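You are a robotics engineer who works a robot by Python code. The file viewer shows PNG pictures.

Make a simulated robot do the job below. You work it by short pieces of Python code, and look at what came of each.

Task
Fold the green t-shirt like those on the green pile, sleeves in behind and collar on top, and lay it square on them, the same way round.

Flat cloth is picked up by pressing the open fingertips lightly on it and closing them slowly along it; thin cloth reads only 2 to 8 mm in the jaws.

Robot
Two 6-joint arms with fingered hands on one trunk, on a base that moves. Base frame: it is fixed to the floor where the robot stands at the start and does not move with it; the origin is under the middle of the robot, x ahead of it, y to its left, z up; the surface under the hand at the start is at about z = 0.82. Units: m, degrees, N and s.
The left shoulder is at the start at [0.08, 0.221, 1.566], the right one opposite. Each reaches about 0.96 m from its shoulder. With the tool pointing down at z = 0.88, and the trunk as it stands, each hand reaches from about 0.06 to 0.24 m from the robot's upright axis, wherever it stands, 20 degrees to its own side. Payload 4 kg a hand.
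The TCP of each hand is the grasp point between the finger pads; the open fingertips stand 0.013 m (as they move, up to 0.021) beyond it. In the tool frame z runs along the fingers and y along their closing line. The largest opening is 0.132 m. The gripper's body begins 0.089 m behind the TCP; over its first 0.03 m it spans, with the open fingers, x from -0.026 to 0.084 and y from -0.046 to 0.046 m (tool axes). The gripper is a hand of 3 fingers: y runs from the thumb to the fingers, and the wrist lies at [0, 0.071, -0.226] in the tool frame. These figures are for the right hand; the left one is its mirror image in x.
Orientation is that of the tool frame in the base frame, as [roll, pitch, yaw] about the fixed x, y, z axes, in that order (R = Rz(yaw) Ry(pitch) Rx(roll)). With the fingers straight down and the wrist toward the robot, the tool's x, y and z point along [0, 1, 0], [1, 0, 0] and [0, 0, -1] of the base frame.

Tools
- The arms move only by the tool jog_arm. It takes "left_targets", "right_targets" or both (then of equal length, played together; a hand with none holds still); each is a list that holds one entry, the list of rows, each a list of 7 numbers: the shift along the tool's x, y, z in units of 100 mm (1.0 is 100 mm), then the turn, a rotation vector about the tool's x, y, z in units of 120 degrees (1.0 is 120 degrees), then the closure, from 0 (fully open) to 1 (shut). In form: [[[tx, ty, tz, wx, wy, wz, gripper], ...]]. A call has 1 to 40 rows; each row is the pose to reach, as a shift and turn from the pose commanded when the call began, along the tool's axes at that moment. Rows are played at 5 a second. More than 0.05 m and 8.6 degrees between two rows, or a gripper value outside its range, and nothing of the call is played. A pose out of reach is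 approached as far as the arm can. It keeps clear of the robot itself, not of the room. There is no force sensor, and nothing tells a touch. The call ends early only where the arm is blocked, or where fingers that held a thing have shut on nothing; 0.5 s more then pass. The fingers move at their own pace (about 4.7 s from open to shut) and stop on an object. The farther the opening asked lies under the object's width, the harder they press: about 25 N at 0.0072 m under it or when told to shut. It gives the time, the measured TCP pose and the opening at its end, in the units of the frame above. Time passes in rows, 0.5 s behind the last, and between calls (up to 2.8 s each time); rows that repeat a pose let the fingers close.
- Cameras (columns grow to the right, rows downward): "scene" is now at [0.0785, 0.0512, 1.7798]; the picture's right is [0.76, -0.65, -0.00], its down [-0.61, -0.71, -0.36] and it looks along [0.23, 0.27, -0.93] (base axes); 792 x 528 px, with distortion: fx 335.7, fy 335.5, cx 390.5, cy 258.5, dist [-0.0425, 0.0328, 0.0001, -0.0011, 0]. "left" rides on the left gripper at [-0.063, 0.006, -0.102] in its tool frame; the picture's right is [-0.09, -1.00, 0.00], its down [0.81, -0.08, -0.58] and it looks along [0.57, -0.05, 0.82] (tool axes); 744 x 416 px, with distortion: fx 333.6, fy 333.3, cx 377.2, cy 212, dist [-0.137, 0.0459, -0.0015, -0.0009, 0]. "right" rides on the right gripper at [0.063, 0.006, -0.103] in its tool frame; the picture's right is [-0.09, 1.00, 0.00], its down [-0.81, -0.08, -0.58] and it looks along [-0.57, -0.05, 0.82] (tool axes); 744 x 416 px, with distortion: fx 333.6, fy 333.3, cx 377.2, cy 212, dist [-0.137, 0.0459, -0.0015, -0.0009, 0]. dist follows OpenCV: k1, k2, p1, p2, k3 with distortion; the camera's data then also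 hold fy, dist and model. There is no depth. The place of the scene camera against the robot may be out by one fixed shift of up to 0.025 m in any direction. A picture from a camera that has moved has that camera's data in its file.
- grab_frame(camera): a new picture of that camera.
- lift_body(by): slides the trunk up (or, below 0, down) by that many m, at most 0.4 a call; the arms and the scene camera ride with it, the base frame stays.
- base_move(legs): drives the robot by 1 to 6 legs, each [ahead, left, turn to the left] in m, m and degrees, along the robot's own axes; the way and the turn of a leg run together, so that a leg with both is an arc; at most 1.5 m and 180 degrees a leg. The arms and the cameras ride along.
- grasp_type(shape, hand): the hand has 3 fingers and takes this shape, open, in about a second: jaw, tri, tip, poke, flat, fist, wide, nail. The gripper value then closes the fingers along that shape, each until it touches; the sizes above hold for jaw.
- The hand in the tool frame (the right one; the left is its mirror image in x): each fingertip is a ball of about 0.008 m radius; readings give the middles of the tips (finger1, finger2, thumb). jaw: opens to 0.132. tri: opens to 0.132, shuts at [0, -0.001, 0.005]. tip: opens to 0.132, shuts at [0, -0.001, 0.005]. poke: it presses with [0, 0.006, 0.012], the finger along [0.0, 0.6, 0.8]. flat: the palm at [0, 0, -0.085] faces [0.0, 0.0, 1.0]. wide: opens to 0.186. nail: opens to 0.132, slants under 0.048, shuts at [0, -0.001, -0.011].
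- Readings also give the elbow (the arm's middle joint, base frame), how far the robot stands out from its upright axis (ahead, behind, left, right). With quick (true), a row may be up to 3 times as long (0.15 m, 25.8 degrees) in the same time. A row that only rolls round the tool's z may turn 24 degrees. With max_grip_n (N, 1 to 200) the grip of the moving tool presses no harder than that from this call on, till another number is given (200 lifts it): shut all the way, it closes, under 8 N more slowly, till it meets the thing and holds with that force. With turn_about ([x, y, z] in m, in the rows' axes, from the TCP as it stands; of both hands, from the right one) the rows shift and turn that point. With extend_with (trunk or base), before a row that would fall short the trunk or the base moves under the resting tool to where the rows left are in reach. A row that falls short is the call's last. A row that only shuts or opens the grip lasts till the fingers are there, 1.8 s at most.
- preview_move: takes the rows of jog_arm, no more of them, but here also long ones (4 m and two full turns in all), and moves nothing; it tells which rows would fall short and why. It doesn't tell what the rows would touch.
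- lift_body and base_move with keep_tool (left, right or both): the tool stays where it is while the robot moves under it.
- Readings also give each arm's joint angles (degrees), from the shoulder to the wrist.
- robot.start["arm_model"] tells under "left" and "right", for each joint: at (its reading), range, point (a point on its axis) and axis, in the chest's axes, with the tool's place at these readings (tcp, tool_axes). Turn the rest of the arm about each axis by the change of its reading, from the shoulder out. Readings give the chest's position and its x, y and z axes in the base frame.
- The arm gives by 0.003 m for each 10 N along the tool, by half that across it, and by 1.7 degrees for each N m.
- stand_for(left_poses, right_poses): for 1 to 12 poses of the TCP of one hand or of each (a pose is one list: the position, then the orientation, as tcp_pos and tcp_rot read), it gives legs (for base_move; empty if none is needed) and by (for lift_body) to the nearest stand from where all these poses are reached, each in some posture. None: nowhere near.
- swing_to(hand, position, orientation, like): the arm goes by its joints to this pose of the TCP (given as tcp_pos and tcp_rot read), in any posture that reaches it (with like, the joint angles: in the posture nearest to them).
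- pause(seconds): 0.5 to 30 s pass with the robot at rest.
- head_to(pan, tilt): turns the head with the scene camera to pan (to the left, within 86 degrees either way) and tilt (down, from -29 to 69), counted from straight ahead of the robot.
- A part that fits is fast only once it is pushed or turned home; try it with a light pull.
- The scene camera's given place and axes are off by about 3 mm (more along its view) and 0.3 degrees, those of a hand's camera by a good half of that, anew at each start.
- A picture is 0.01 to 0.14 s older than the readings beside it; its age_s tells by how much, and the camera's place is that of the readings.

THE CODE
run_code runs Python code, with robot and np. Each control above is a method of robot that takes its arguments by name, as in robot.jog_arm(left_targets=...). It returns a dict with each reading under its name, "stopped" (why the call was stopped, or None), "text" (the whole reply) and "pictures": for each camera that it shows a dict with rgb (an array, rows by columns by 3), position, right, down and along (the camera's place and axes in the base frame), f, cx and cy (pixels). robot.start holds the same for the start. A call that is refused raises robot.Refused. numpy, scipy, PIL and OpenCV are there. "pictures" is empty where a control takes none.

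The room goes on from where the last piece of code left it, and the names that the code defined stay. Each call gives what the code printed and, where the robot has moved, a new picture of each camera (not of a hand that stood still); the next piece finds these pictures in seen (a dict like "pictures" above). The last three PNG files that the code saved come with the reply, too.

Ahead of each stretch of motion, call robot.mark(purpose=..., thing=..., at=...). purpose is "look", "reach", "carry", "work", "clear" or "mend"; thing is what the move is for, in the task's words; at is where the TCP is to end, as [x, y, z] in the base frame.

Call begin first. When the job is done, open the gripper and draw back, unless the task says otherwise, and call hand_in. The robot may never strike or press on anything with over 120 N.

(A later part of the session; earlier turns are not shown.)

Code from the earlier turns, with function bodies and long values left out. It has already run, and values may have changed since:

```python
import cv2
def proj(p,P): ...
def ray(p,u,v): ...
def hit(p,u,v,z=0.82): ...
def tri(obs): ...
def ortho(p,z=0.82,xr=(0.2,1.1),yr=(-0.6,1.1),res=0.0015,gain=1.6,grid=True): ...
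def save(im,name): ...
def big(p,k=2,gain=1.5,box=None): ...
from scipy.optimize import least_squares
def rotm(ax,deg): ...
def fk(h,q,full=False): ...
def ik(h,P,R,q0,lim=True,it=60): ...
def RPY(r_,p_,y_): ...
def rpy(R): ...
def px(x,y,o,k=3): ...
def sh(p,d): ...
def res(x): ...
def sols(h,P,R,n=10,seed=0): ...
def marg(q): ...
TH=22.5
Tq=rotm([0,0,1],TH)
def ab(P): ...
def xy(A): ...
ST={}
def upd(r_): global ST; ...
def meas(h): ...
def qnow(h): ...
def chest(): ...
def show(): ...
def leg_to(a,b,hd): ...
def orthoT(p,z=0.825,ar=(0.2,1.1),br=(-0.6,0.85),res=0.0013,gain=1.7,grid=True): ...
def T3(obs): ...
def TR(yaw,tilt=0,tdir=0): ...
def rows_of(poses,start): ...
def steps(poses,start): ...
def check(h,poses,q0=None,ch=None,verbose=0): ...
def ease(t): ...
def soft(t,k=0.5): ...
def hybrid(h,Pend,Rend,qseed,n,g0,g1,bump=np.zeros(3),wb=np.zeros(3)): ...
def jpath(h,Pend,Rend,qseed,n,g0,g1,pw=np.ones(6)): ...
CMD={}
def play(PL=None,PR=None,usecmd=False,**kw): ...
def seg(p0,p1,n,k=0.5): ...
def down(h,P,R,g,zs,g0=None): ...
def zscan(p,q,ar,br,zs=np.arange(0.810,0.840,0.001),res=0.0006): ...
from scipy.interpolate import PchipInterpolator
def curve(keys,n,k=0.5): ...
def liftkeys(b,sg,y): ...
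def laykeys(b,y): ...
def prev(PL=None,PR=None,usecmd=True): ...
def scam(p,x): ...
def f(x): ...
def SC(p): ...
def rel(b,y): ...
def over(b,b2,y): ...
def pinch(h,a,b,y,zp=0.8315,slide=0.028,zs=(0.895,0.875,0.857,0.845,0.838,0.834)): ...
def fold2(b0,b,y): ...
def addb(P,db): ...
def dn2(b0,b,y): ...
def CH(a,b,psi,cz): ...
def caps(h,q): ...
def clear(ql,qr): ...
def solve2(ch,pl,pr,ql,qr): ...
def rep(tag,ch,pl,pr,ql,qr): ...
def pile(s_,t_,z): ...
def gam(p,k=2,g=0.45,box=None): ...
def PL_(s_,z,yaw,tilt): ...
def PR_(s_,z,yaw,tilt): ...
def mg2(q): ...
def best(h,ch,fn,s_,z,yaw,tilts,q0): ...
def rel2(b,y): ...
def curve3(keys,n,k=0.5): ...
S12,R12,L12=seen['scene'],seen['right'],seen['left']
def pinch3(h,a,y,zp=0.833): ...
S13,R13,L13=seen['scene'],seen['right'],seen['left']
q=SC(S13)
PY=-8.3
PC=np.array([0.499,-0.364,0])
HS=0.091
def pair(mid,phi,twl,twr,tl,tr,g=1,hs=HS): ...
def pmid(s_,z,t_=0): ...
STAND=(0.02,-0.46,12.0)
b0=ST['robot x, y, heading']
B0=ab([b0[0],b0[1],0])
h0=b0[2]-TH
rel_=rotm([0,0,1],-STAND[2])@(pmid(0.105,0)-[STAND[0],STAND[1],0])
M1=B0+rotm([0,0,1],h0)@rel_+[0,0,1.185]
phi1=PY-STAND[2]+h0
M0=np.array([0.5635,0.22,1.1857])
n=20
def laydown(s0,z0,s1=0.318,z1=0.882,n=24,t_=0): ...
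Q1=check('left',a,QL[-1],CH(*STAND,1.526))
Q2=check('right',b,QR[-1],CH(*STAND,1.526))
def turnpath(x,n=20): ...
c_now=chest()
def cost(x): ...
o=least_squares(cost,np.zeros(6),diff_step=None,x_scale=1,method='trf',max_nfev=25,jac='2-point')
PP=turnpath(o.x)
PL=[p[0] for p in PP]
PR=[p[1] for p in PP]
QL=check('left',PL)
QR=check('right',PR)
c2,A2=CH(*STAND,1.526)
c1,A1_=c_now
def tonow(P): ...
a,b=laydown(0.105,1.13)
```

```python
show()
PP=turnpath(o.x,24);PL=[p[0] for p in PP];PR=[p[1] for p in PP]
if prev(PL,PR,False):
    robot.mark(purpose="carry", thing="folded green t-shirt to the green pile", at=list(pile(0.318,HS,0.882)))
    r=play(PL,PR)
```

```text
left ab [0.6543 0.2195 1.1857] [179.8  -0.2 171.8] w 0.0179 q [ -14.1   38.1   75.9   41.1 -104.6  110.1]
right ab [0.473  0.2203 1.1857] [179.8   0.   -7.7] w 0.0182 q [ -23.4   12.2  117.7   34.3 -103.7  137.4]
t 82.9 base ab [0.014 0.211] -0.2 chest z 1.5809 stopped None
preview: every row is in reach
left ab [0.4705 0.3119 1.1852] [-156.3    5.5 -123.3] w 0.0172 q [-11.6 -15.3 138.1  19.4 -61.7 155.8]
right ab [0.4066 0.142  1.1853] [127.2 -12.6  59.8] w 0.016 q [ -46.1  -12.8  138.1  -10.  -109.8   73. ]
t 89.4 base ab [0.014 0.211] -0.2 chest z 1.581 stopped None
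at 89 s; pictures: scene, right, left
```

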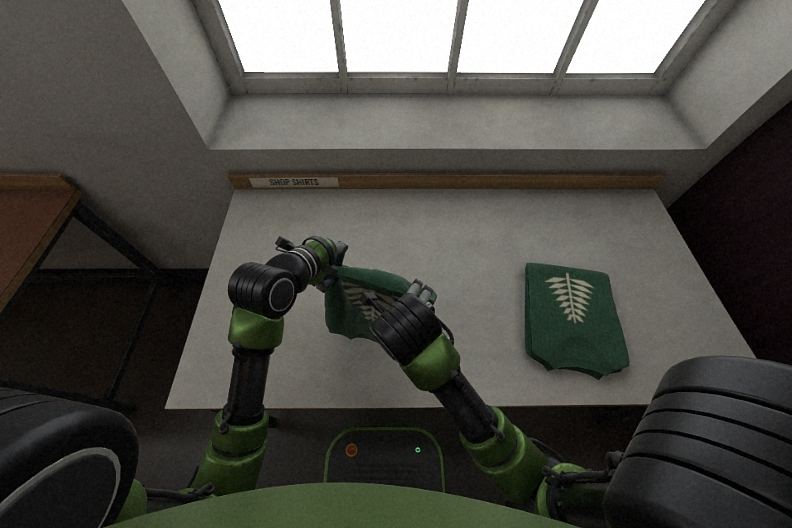

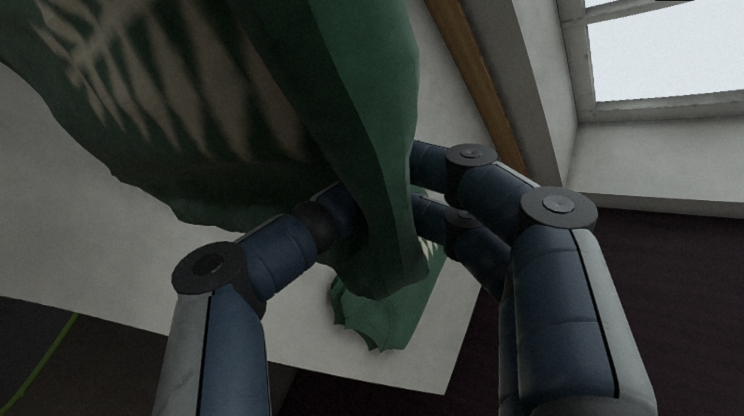

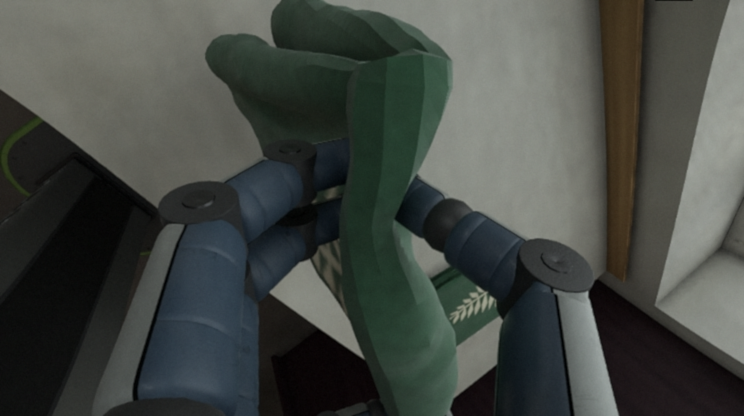

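```python
show()
S14,R14,L14=seen['scene'],seen['right'],seen['left']
ax_=rotm([0,0,1],PY)@np.array([1.,0,0]);D=0.18
lg=leg_to(STAND[0]-D*ax_[0],STAND[1]-D*ax_[1],STAND[2]);print(lg)
if abs(ab([*ST['robot x, y, heading'][:2],0])[1]-0.211)<0.02:
    robot.mark(purpose="carry", thing="folded green t-shirt to the green pile", at=list(pile(0.105-D,HS,1.185)))
    r=upd(robot.base_move(legs=[lg]));show()
```

```text
left ab [0.4705 0.3119 1.1852] [-156.3    5.5 -123.3] w 0.0172 q [-11.6 -15.3 138.1  19.4 -61.7 155.8]
right ab [0.4066 0.142  1.1853] [127.2 -12.6  59.8] w 0.016 q [ -46.1  -12.8  138.1  -10.  -109.8   73. ]
t 89.4 base ab [0.014 0.211] -0.2 chest z 1.581 stopped None
[-0.2379529802020754, -0.6246371190935176, 12.2]
left ab [ 0.2657 -0.2381  1.1855] [-156.4    5.6 -110.8] w 0.0171 q [-11.5 -15.3 138.1  19.4 -61.7 155.7]
right ab [ 0.24   -0.4177  1.1854] [127.3 -12.6  72.3] w 0.016 q [ -46.2  -12.7  138.1  -10.1 -109.9   73.1]
t 93.1 base ab [-0.16  -0.436] 12.5 chest z 1.5809 stopped None
at 93 s; pictures: scene, right, left
```

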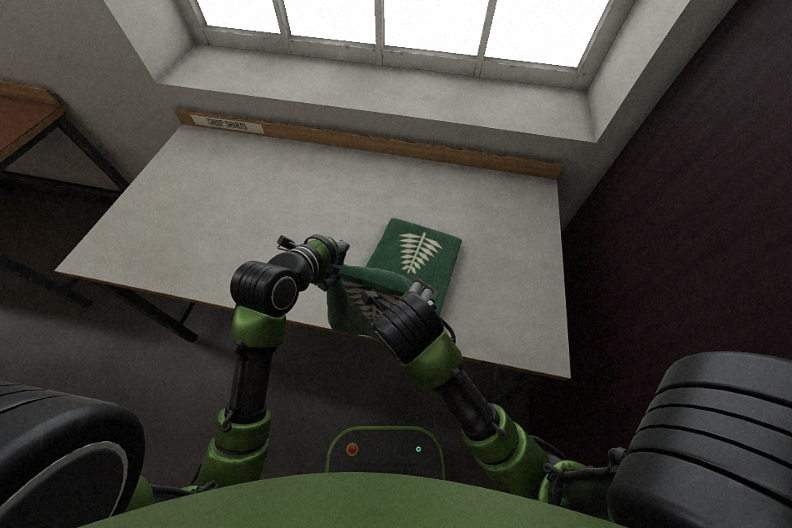

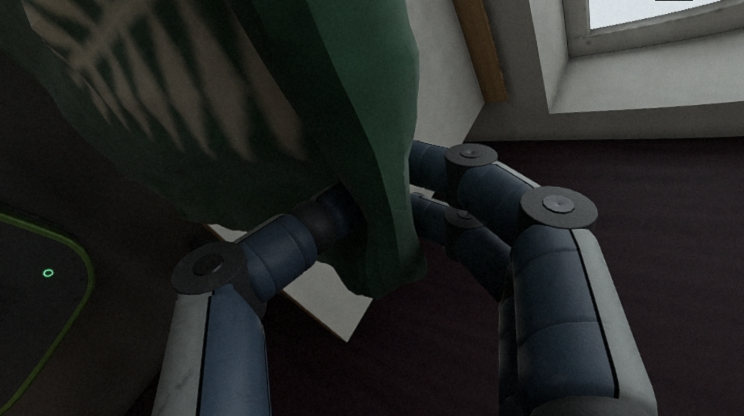

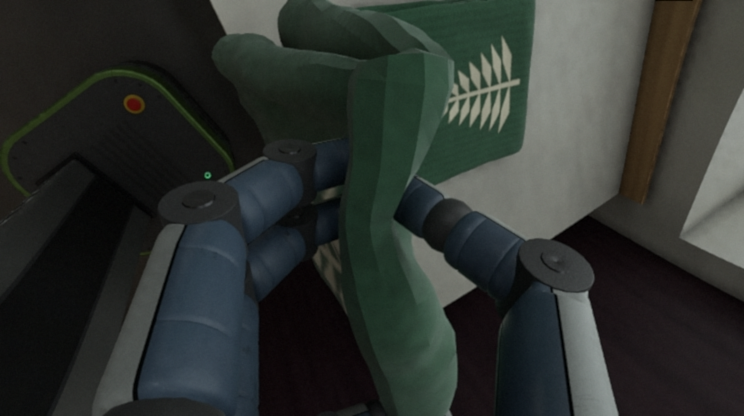

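```python
S15,R15,L15=seen['scene'],seen['right'],seen['left']
def orthoP(p,z=0.85,sr=(-0.15,0.45),tr=(-0.25,0.25),res=0.0007,gain=2.0,grid=True):
    Rp=Tq@rotm([0,0,1],PY);O=pile(0,0,0);q=dict(p)
    q['position']=Rp.T@(np.asarray(p['position'])-O)
    for k in('right','down','along'): q[k]=Rp.T@np.asarray(p[k])
    return ortho(q,z,sr,tr,res,gain,grid)
def st_(P): return np.round((Tq@rotm([0,0,1],PY)).T@(np.asarray(P)-pile(0,0,0)),4)
save(np.hstack([orthoP(SC(S12),tr=(-.2,.2),res=0.0009),orthoP(SC(S15),tr=(-.2,.2),res=0.0009),orthoP(L15,tr=(-.2,.2),res=0.0009)]),'a.png')
save(gam(S15,6,0.7,(310,245,470,365)),'b.png')
save(gam(R15,2,0.6),'c.png')
print(st_(meas('left')[0]),st_(meas('right')[0]))
```

```text
[-0.0765  0.0909  1.1855] [-0.076  -0.0906  1.1854]
at 93 s; pictures: a.png, b.png, c.png
```

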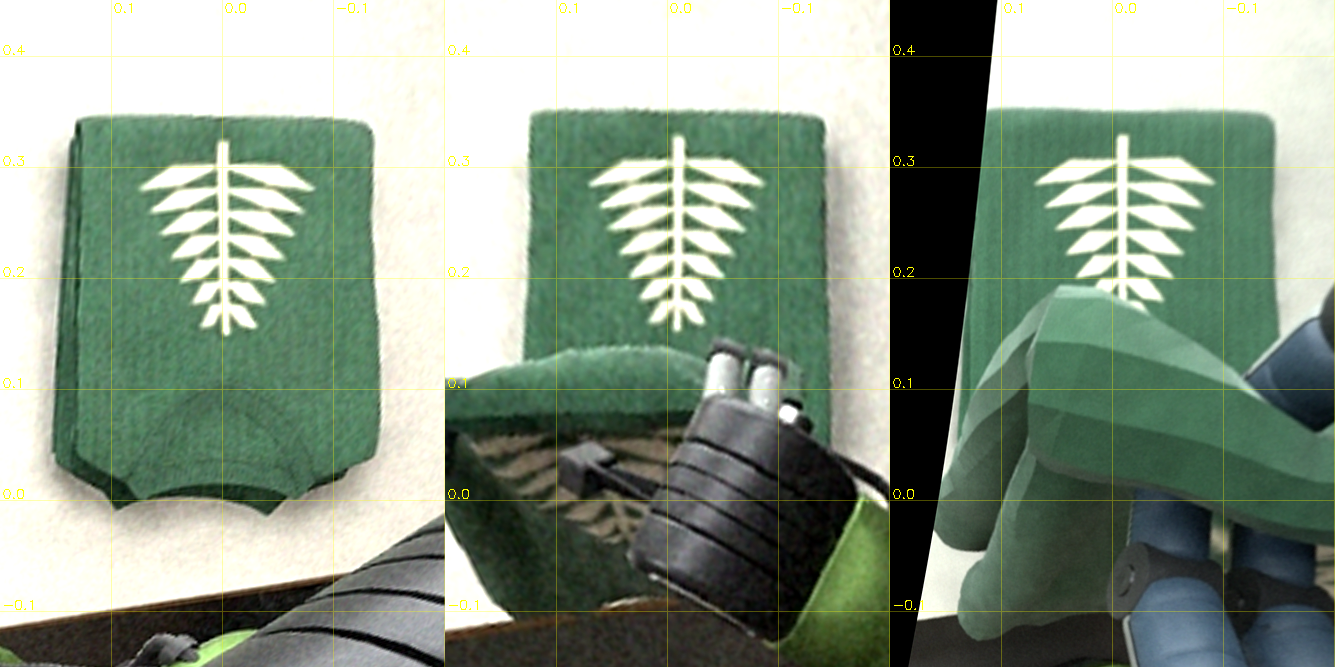

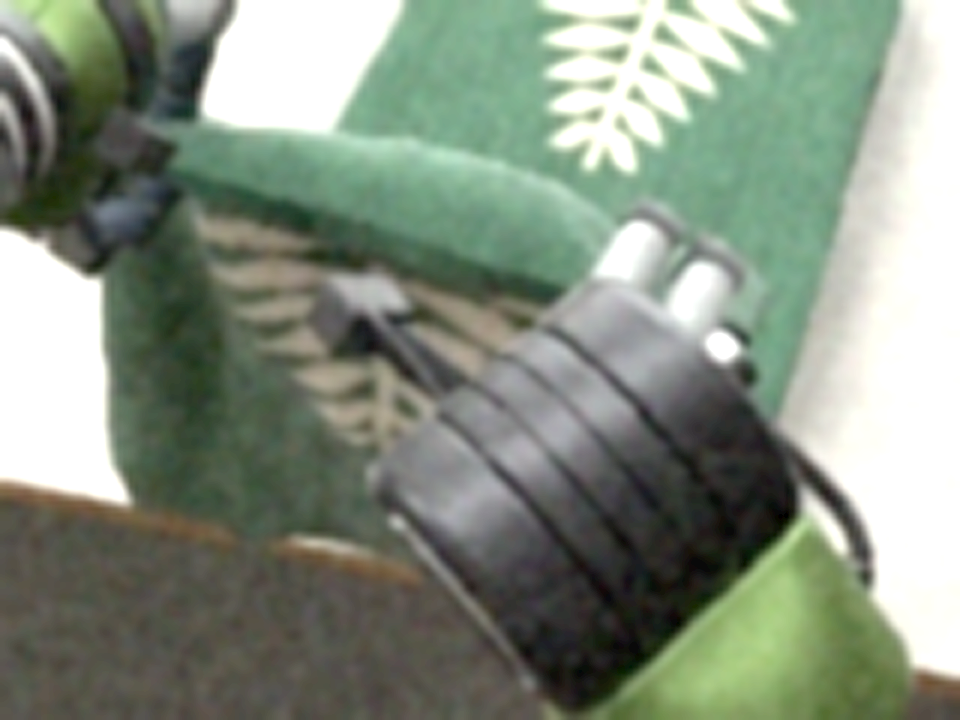

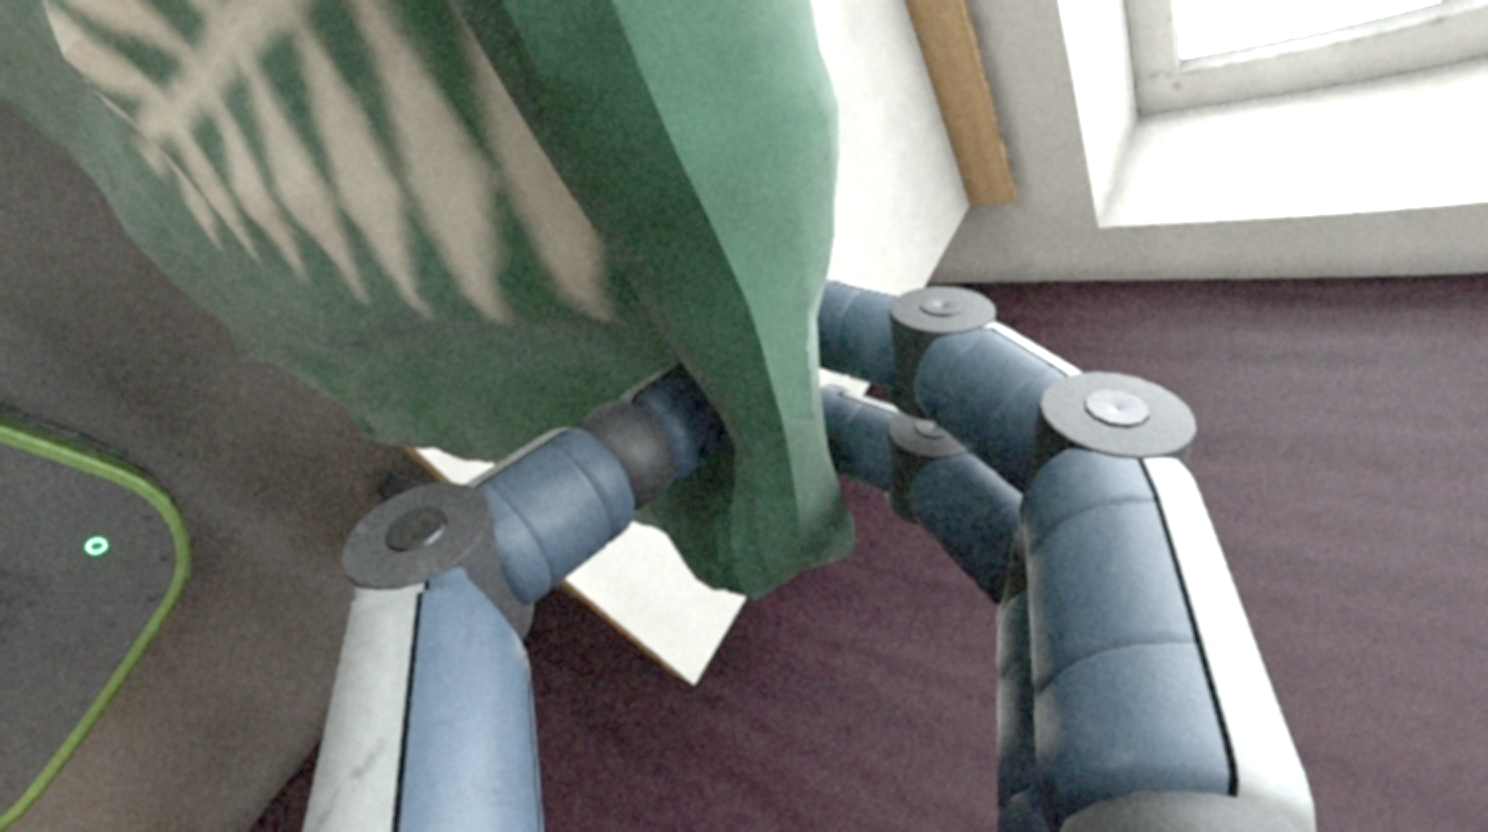

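```python
PC=PC+rotm([0,0,1],PY)@np.array([0.004,-0.008,0])
b0=ST['robot x, y, heading'];B0=ab([b0[0],b0[1],0]);h0=b0[2]-TH
mid=(meas('left')[0]+meas('right')[0])/2
dB=pmid(0.092,0)-ab(mid)*[1,1,0];STAND2=(B0[0]+dB[0],B0[1]+dB[1],h0);print(STAND2,st_(mid))
def laydown(s0,z0,s1=0.308,z1=0.876,n=24,tl=-8,tr=10,t0=0,t1=0):
    K=np.array([(s0,z0,-14,-16,24,54,t0),(s0+0.05,z0-0.05,-13,-15,18,46,t0),(s1-0.09,z1+0.10,-12,-13,8,32,t1),(s1-0.035,z1+0.032,-11,-11,tl+5,tr+7,t1),(s1,z1,-10,-10,tl,tr,t1)])
    d=np.r_[0,np.cumsum(np.linalg.norm(np.diff(K[:,:2],axis=0),axis=1))];f=PchipInterpolator(d/d[-1],K);out=[]
    for i in range(1,n+1):
        v=f(soft(i/n,0.6));out.append(pair(pmid(v[0],v[1],v[6]),PY,*v[2:6]))
    return [p[0] for p in out],[p[1] for p in out]
for cz,tl,tr in((1.506,-8,10),(1.506,-4,7),(1.52,-4,6)):
    a,b=laydown(0.092,1.1855-1.581+cz,tl=tl,tr=tr)
    Q1=check('left',a,qnow('left'),CH(*STAND2,cz));Q2=check('right',b,qnow('right'),CH(*STAND2,cz))
```

```text
(np.float64(0.009024462874112349), np.float64(-0.46846822783732067), 12.5) [-0.0803  0.0082  1.1854]
left err 0.0000 min [-17. -13.  36.  12. -62. 156.] max [-11.  39. 136.  19. -44. 161.] end [-17.  39.  36.  12. -44. 160.] dq 6.1
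right err 0.0000 min [ -44.  -12.   52.   -9. -110.   37.] max [  -6.   29.  137.   19. -105.   72.] end [  -6.   29.   52.   19. -105.   37.] dq 5.5
left err 0.0000 min [-17. -13.  43.  13. -62. 156.] max [-11.  34. 136.  19. -43. 160.] end [-17.  34.  43.  13. -43. 160.] dq 5.4
right err 0.0000 min [ -44.  -12.   47.   -9. -111.   36.] max [  -5.   32.  137.   20. -106.   72.] end [  -5.   32.   47.   20. -106.   36.] dq 6.1
left err 0.0000 min [-17. -13.  38.  13. -63. 156.] max [-11.  36. 136.  19. -39. 159.] end [-17.  36.  38.  14. -39. 159.] dq 5.9
right err 0.0000 min [ -44.  -12.   41.   -9. -110.   35.] max [  -5.   34.  137.   20. -103.   72.] end [  -5.   34.   41.   20. -103.   35.] dq 6.7
at 93 s; pictures: none, as the robot has not moved
```

```python
robot.mark(purpose="carry", thing="folded green t-shirt onto the green pile", at=list(pile(0.092,HS,1.11)))
r=upd(robot.lift_body(by=-0.075));show()
G15={c_:robot.grab_frame(camera=c_)['pictures'][c_] for c_ in('scene','left')}
if r['stopped'] is None:
    lg=leg_to(*STAND2);lg[2]=0.0;print(lg)
    r=upd(robot.base_move(legs=[lg]));show()
print(st_(meas('left')[0]),st_(meas('right')[0]))
save(gam(G15['left'],2,0.7),'a.png')
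```

```text
left ab [ 0.2667 -0.2351  1.1104] [-156.3    5.4 -110.8] w 0.0171 q [-11.6 -15.2 138.2  19.4 -61.8 155.8]
right ab [ 0.241  -0.4147  1.1109] [127.2 -12.6  72.4] w 0.016 q [ -46.2  -12.7  138.2  -10.1 -110.    73. ]
t 94.8 base ab [-0.16  -0.435] 12.5 chest z 1.506 stopped None
[0.15785984198905037, -0.06921716292980853, 0.0]
left ab [ 0.4356 -0.2691  1.1101] [-156.3    5.5 -110.8] w 0.0171 q [-11.6 -15.3 138.1  19.3 -61.7 155.8]
right ab [ 0.4096 -0.4486  1.1104] [127.2 -12.6  72.4] w 0.016 q [ -46.2  -12.8  138.1  -10.1 -109.9   73. ]
t 97.3 base ab [ 0.01  -0.471] 12.6 chest z 1.506 stopped None
[0.092  0.0928 1.1101] [ 0.0923 -0.0886  1.1104]
at 97 s; pictures: scene, right, left, a.png
```

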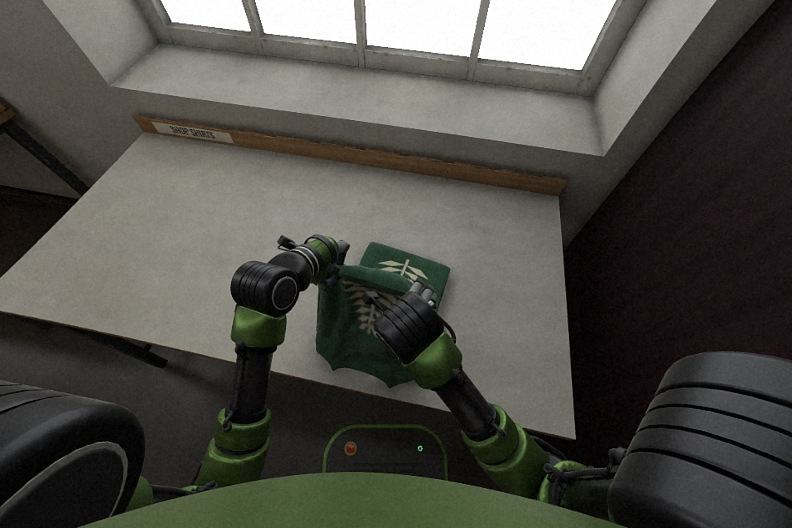

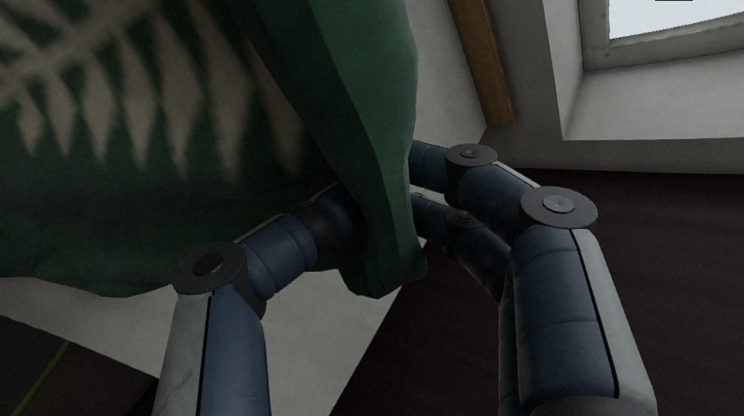

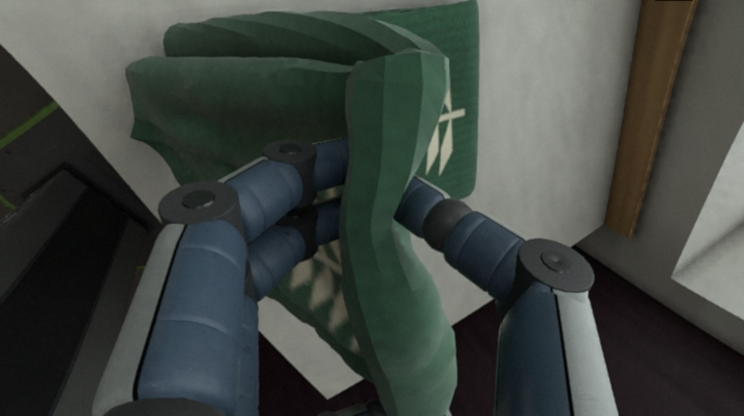

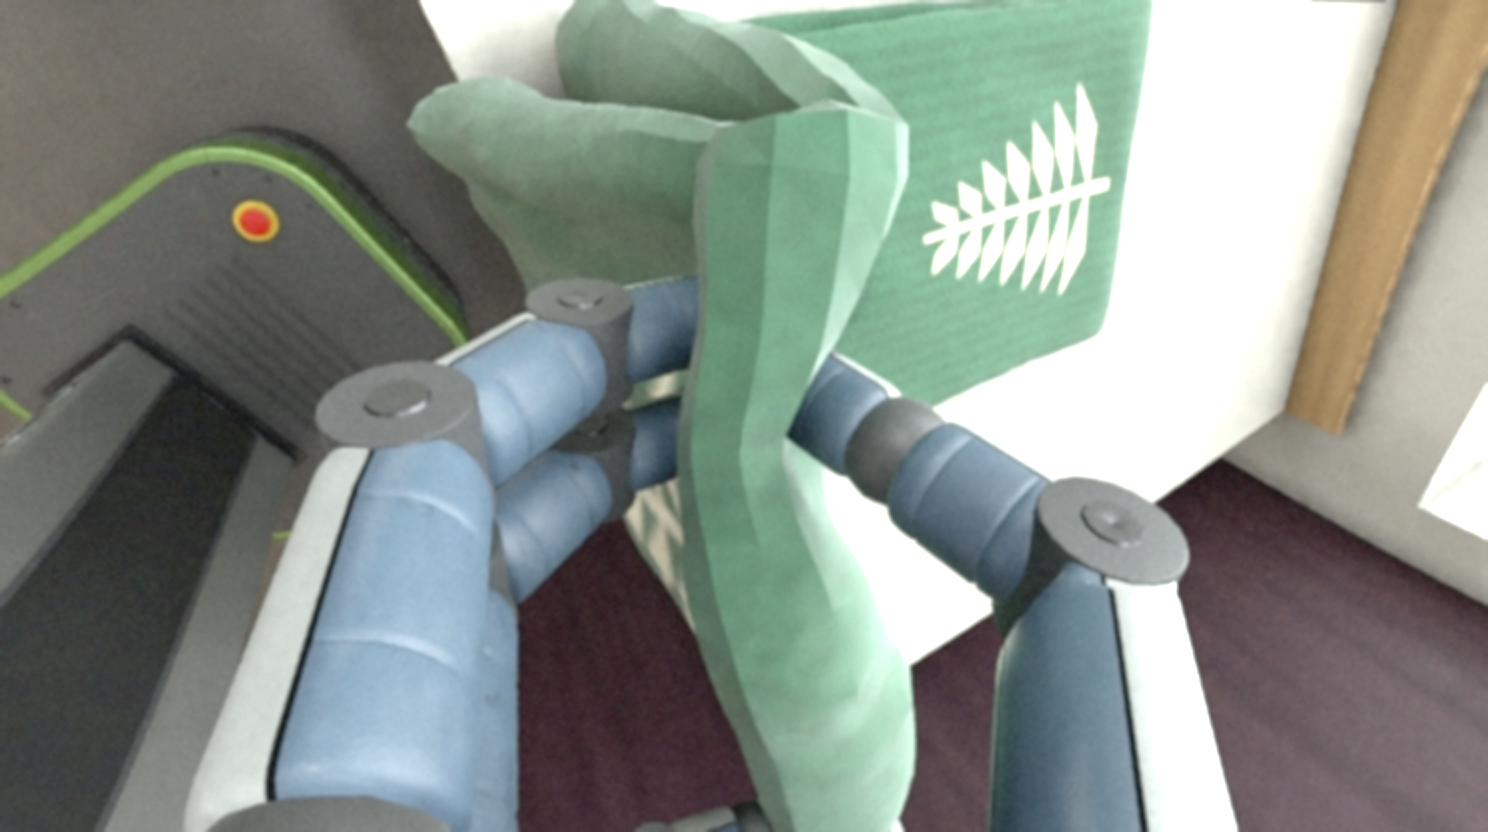

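```python
S16,R16,L16=seen['scene'],seen['right'],seen['left']
save(np.hstack([orthoP(SC(S16),tr=(-.22,.24),res=0.0007,gain=2.4),orthoP(L16,tr=(-.22,.24),res=0.0007,gain=2.4)]),'a.png')
save(gam(S16,6,0.8,(300,235,470,400)),'b.png')
X,e=tri([(SC(S16),333,371),(L16,131,137)]);print('left collar tip',st_(X),e)
X,e=tri([(SC(S16),316.5,348),(L16,126,68)]);print('left shoulder',st_(X),e)
```

```text
left collar tip [-0.0574  0.0715  0.822 ] [array([-0.9,  0.3]), array([2.5, 1. ])]
left shoulder [-0.0241  0.1336  0.8484] [array([-1.4,  0.4]), array([4.6, 2.6])]
at 97 s; pictures: a.png, b.png
```

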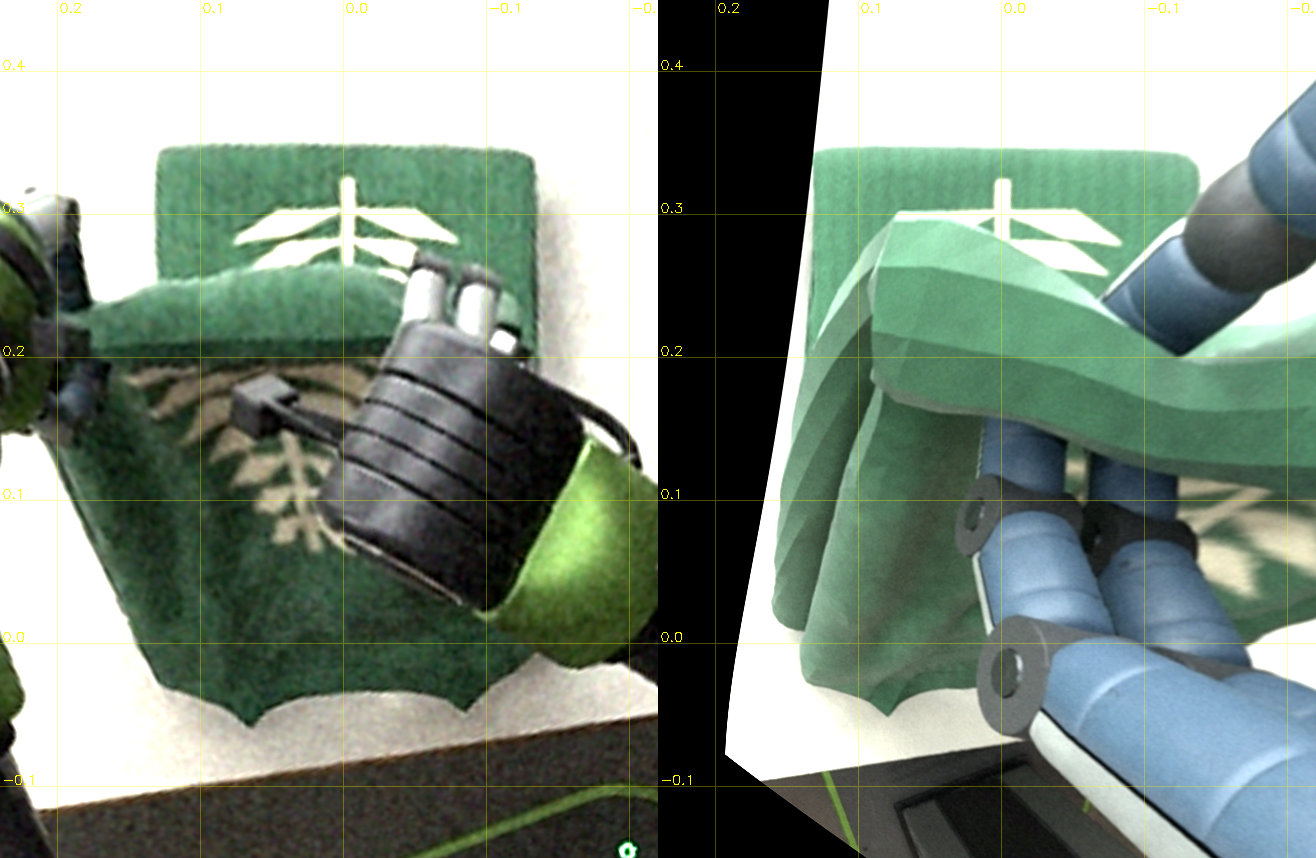

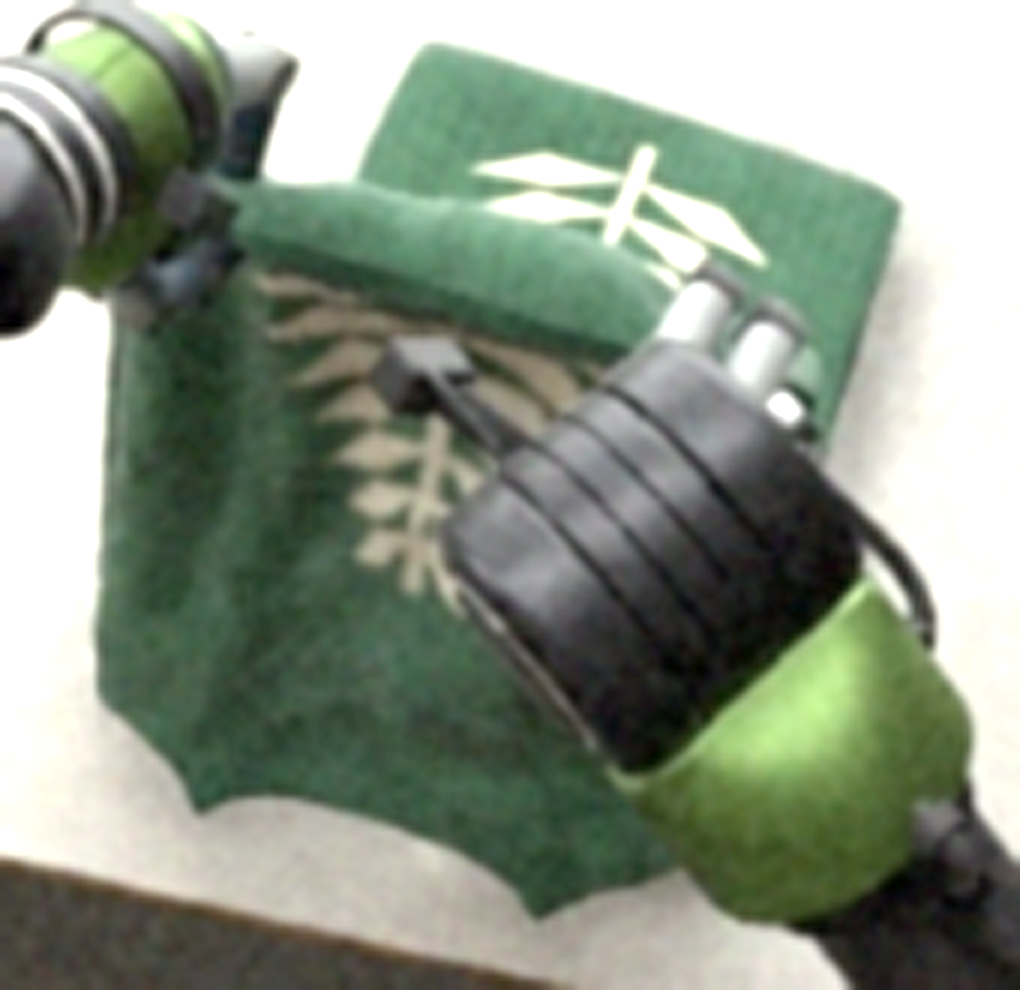

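```python
def laydown(s0,z0,s1,z1,n=24,tl=-5,tr=7,t0=0.002,t1=0):
    K=np.array([(s0,z0,-14,-16,24,54,t0),(s0+0.05,z0-0.045,-13,-15,18,46,t0),(s1-0.085,z1+0.095,-11,-12,8,32,t1),(s1-0.032,z1+0.03,-9,-9,tl+5,tr+7,t1),(s1,z1,-8,-8,tl,tr,t1)])
    d=np.r_[0,np.cumsum(np.linalg.norm(np.diff(K[:,:2],axis=0),axis=1))];f=PchipInterpolator(d/d[-1],K);out=[]
    for i in range(1,n+1):
        v=f(soft(i/n,0.6));out.append(pair(pmid(v[0],v[1],v[6]),PY,*v[2:6]))
    return [p[0] for p in out],[p[1] for p in out]
PL,PR=laydown(0.092,1.110,0.292,0.888,tl=-3,tr=10)
check('left',PL);check('right',PR);print(steps(PL,meas('left')),steps(PR,meas('right')))
if prev(PL,PR,False):
    robot.mark(purpose="carry", thing="folded green t-shirt onto the green pile", at=list(pile(0.308,HS,0.876)))
    r=play(PL,PR);print(st_(meas('left')[0]),st_(meas('right')[0]))
    G={c_:robot.grab_frame(camera=c_)['pictures'][c_] for c_ in('scene','left')}
    save(np.hstack([orthoP(SC(G['scene']),z=0.865,tr=(-.22,.24),res=0.0007,gain=2.4),orthoP(G['left'],z=0.865,tr=(-.22,.24),res=0.0007,gain=2.4)]),'a.png')
```

```text
left err 0.0000 min [-17. -14.  55.  10. -63. 155.] max [-11.  28. 136.  20. -47. 164.] end [-17.  28.  55.  10. -47. 164.] dq 4.4
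right err 0.0000 min [ -44.  -12.   60.   -9. -112.   37.] max [  -6.   26.  137.   19. -109.   72.] end [  -6.   26.   60.   19. -110.   37.] dq 5.0
(np.float64(0.0163), np.float64(1.6)) (np.float64(0.0163), np.float64(2.9))
preview: every row is in reach
left ab [ 0.6343 -0.3002  0.8871] [ 177.1   -0.3 -106.4] w 0.0157 q [-17.7  26.6  58.    9.3 -48.3 164.9]
right ab [ 0.6078 -0.4805  0.8871] [170.1  -1.4  73.9] w 0.0151 q [  -6.4   24.2   62.8   18.9 -110.5   37.5]
t 103.5 base ab [ 0.01  -0.471] 12.6 chest z 1.506 stopped None
[0.2932 0.0907 0.8871] [ 0.293  -0.0915  0.8871]
at 104 s; pictures: scene, right, left, a.png
```

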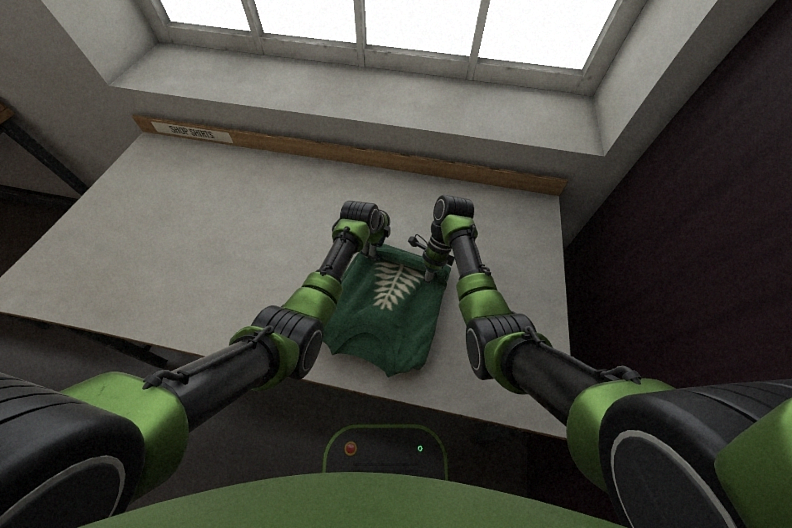

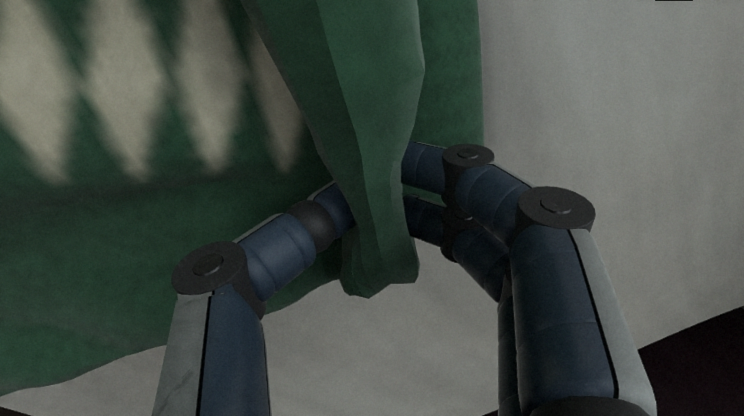

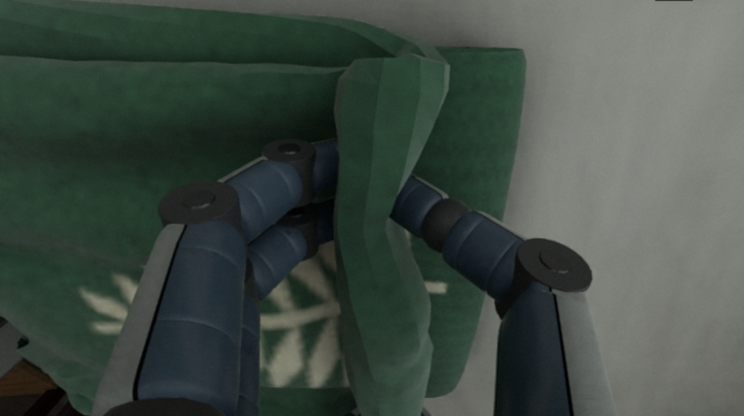

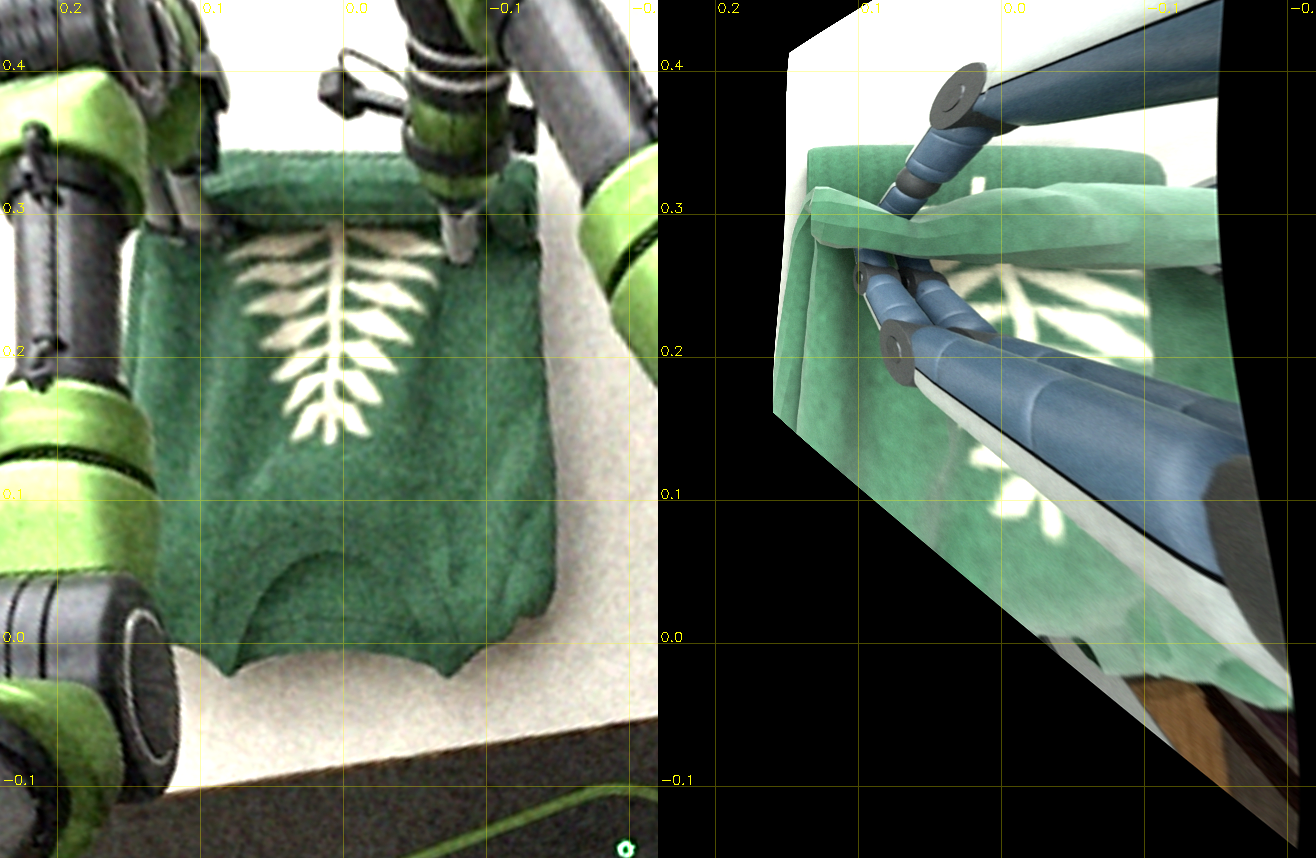

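```python
def prow(s_,z,tl,tr,g,hs=HS,twl=-8,twr=-8): return pair(pmid(s_,z,-0.001),PY,twl,twr,tl,tr,g,hs)
A_=[prow(.297,.885,-3.5,9.5,1),prow(.303,.880,-4,8.5,1),prow(.307,.877,-4,8,1),prow(.308,.876,-4,8,1)]
B_=[prow(.308+ds,z,tl,8,g) for ds,z,tl,g in((0,.876,-4,.94),(0.001,.876,-3.5,.88),(0.003,.877,-3,.84),(.006,.878,-2,.80),(.009,.879,-1,.76),(.012,.881,0,.72),(.014,.883,1,.68),(.016,.886,2,.64),(.018,.891,3,.60),(.019,.898,3,.56))]
K=np.array([(.327,.898,3,8,.56,HS,-8,-8),(.329,.935,5,15,.44,HS+.004,-8,-10),(.32,.985,10,26,.28,.14,-6,-12),(.27,1.04,14,36,.05,.27,0,-12)])
d=np.r_[0,np.cumsum(np.linalg.norm(np.diff(K[:,[0,1,5]],axis=0),axis=1))];f=PchipInterpolator(d/d[-1],K)
C_=[prow(*f(soft(i/14,0.6))) for i in range(1,15)]
PL=[p[0] for p in A_+B_+C_];PR=[p[1] for p in A_+B_+C_]
check('left',PL);check('right',PR);print(steps(PL,CMD['left']),steps(PR,CMD['right']))
if prev(PL,PR):
    r=play(PL[:4],PR[:4],usecmd=True)
    robot.mark(purpose="clear", thing="folded green t-shirt on the green pile", at=list(PL[-1][0]))
    r=play(PL[4:],PR[4:],usecmd=True)
```

```text
left err 0.0000 min [-18.  19.  46.  10. -60. 154.] max [  3.  33.  90.  22. -40. 165.] end [  3.  19.  90.  22. -60. 154.] dq 4.7
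right err 0.0392 min [  -6.   -1.   48.    9. -115.   24.] max [  11.   33.  120.   19. -106.   40.] end [  11.   -1.  120.    9. -115.   24.] dq 8.1
(np.float64(0.0237), np.float64(2.0)) (np.float64(0.0237), np.float64(3.8))
preview: right hand would fall short: row 21, 22, 23, 24, 25, 26, 27, 28 (row 21: joint 5 at its end (1 is at the shoulder); short by 0.023 m and 2.0 degrees; the last pose is in reach with the trunk moved by 0.05 m; with extend_with the robot looks for a place from which the rows are in reach)
left fingertips at the last pose, as now bent (base frame): [[0.623, 0.142, 1.034], [0.63, 0.119, 1.034], [0.644, 0.135, 1.042]]
right fingertips at the last pose, as now bent (base frame): [[0.778, -0.379, 1.045], [0.78, -0.403, 1.042], [0.76, -0.391, 1.032]]
at 107 s; pictures: scene
```

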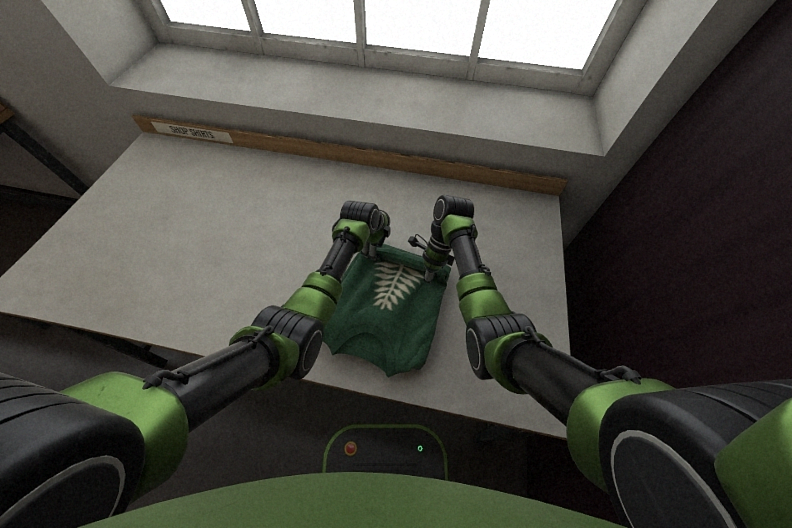

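```python
K=np.array([(.327,.898,3,8,.56,HS,-8,-8),(.33,.94,5,19,.46,HS+.004,-8,-10),(.325,.99,10,35,.28,.14,-6,-12),(.28,1.04,14,50,.05,.27,0,-12)])
d=np.r_[0,np.cumsum(np.linalg.norm(np.diff(K[:,[0,1,5]],axis=0),axis=1))];f=PchipInterpolator(d/d[-1],K)
C_=[prow(*f(soft(i/14,0.6))) for i in range(1,15)]
PL=[p[0] for p in A_+B_+C_];PR=[p[1] for p in A_+B_+C_]
check('left',PL);check('right',PR);print(steps(PL,CMD['left']),steps(PR,CMD['right']))
if prev(PL,PR):
    r=play(PL[:4],PR[:4],usecmd=True)
    robot.mark(purpose="clear", thing="folded green t-shirt on the green pile", at=list(PL[-1][0]))
    r=play(PL[4:],PR[4:],usecmd=True)
```

```text
left err 0.0000 min [-18.  21.  46.  10. -59. 154.] max [  3.  33.  88.  22. -40. 165.] end [  3.  21.  88.  22. -59. 154.] dq 4.5
right err 0.0000 min [  -6.   -9.   48.    5. -111.   21.] max [  10.   33.  123.   19. -103.   40.] end [  10.   -9.  123.    6. -103.   21.] dq 8.7
(np.float64(0.0244), np.float64(2.0)) (np.float64(0.0244), np.float64(5.7))
preview: every row is in reach
left ab [ 0.65   -0.3031  0.8757] [ 176.1   -0.3 -106.5] w 0.0156 q [-17.9  31.7  47.7   9.6 -44.2 164.2]
right ab [ 0.6238 -0.4835  0.8755] [172.3  -1.1  73.7] w 0.0152 q [  -5.1   29.4   52.2   19.  -107.7   35.1]
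t 111.0 base ab [ 0.01  -0.471] 12.6 chest z 1.506 stopped None
left ab [ 0.6482 -0.1219  1.0398] [-166.     0.1  -98.6] w 0.125 q [  2.5  20.5  88.5  22.  -59.1 153.9]
right ab [ 0.5704 -0.6556  1.0394] [130.8  -9.1  73.8] w 0.1268 q [  10.    -8.9  123.7    5.7 -102.9   21.3]
t 117.0 base ab [ 0.01  -0.471] 12.6 chest z 1.506 stopped None
at 117 s; pictures: scene, right, left
```

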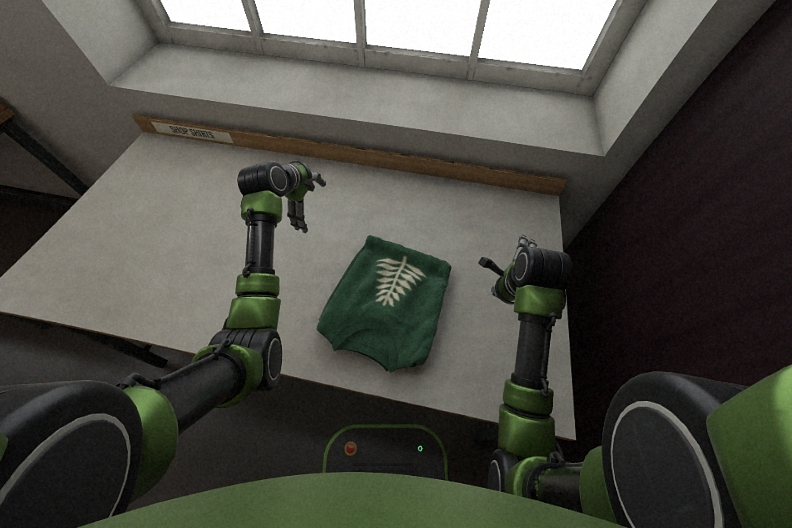

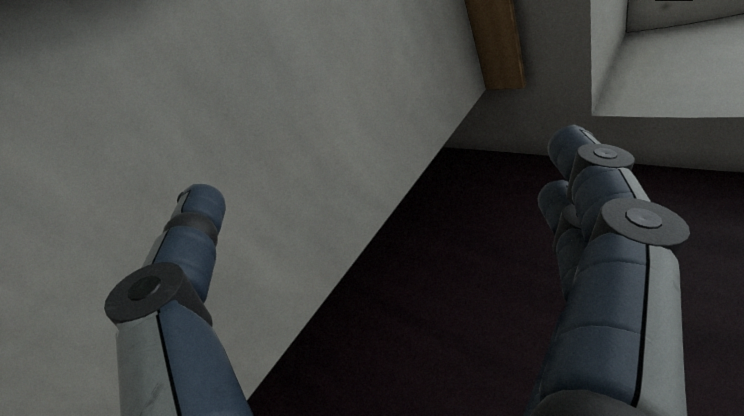

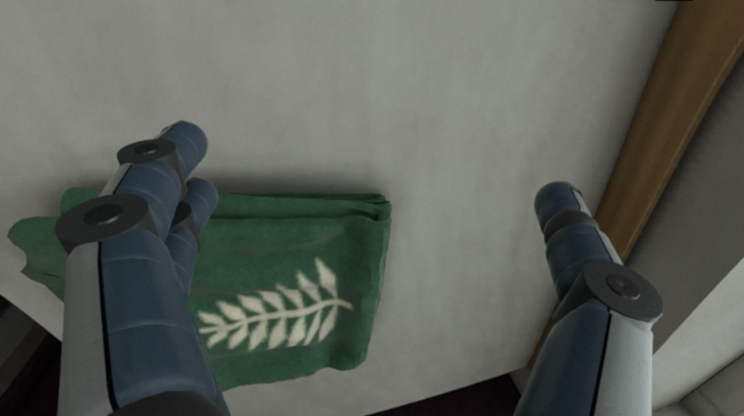

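```python
S17,R17,L17=seen['scene'],seen['right'],seen['left']
fr=[robot.grab_frame(camera='scene')['pictures']['scene'] for _ in range(4)]
Sm=dict(fr[0]);Sm['rgb']=np.mean([x['rgb'] for x in fr],0).astype(np.uint8)
res=0.0006;sr=(-0.08,0.42);tr=(-.22,.22)
im=orthoP(SC(Sm),z=0.868,sr=sr,tr=tr,res=res,gain=2.3)
outl=[(0.344,.131),(0.344,-.133),(0.035,-.136),(-0.004,-.066),(-0.004,.075),(0.035,.135)]
im2=im.copy();cv2.polylines(im2,[np.array([[(tr[1]-t)/res,(sr[1]-s_)/res] for s_,t in outl],np.int32)],True,(255,60,60),1)
save(np.hstack([im2,orthoP(SC(S12),z=0.85,sr=sr,tr=tr,res=res,gain=2.0)]),'a.png')
save(big(L17,3,2.4,(0,160,420,400)),'b.png')
save(big(Sm,7,2.4,(305,225,465,385)),'c.png')
for n_,a,b in(('stem bottom',(405.5,256.5),(352,308)),('stem top',(387,304),(199,332)),('left tip',(335,350),(21,269)),('far-left',(368,236),(389,212)),('far-right',(452,263),(364,366))):
    X,e=tri([(SC(Sm),*a),(L17,*b)]);print(n_,st_(X),e)
```

```text
stem bottom [0.3138 0.0007 0.8812] [array([-0.,  0.]), array([0.1, 0. ])]
stem top [ 0.1414 -0.0025  0.8911] [array([-1.8,  1.6]), array([5.3, 2.3])]
left tip [-0.0127  0.0839  0.8569] [array([-1.9,  0.8]), array([6.8, 2.1])]
far-left [0.3483 0.1371 0.8725] [array([-0.1,  0.1]), array([0.3, 0.1])]
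far-right [ 0.3369 -0.1348  0.8876] [array([-0.1,  0.1]), array([0.3, 0.1])]
at 117 s; pictures: a.png, b.png, c.png
```

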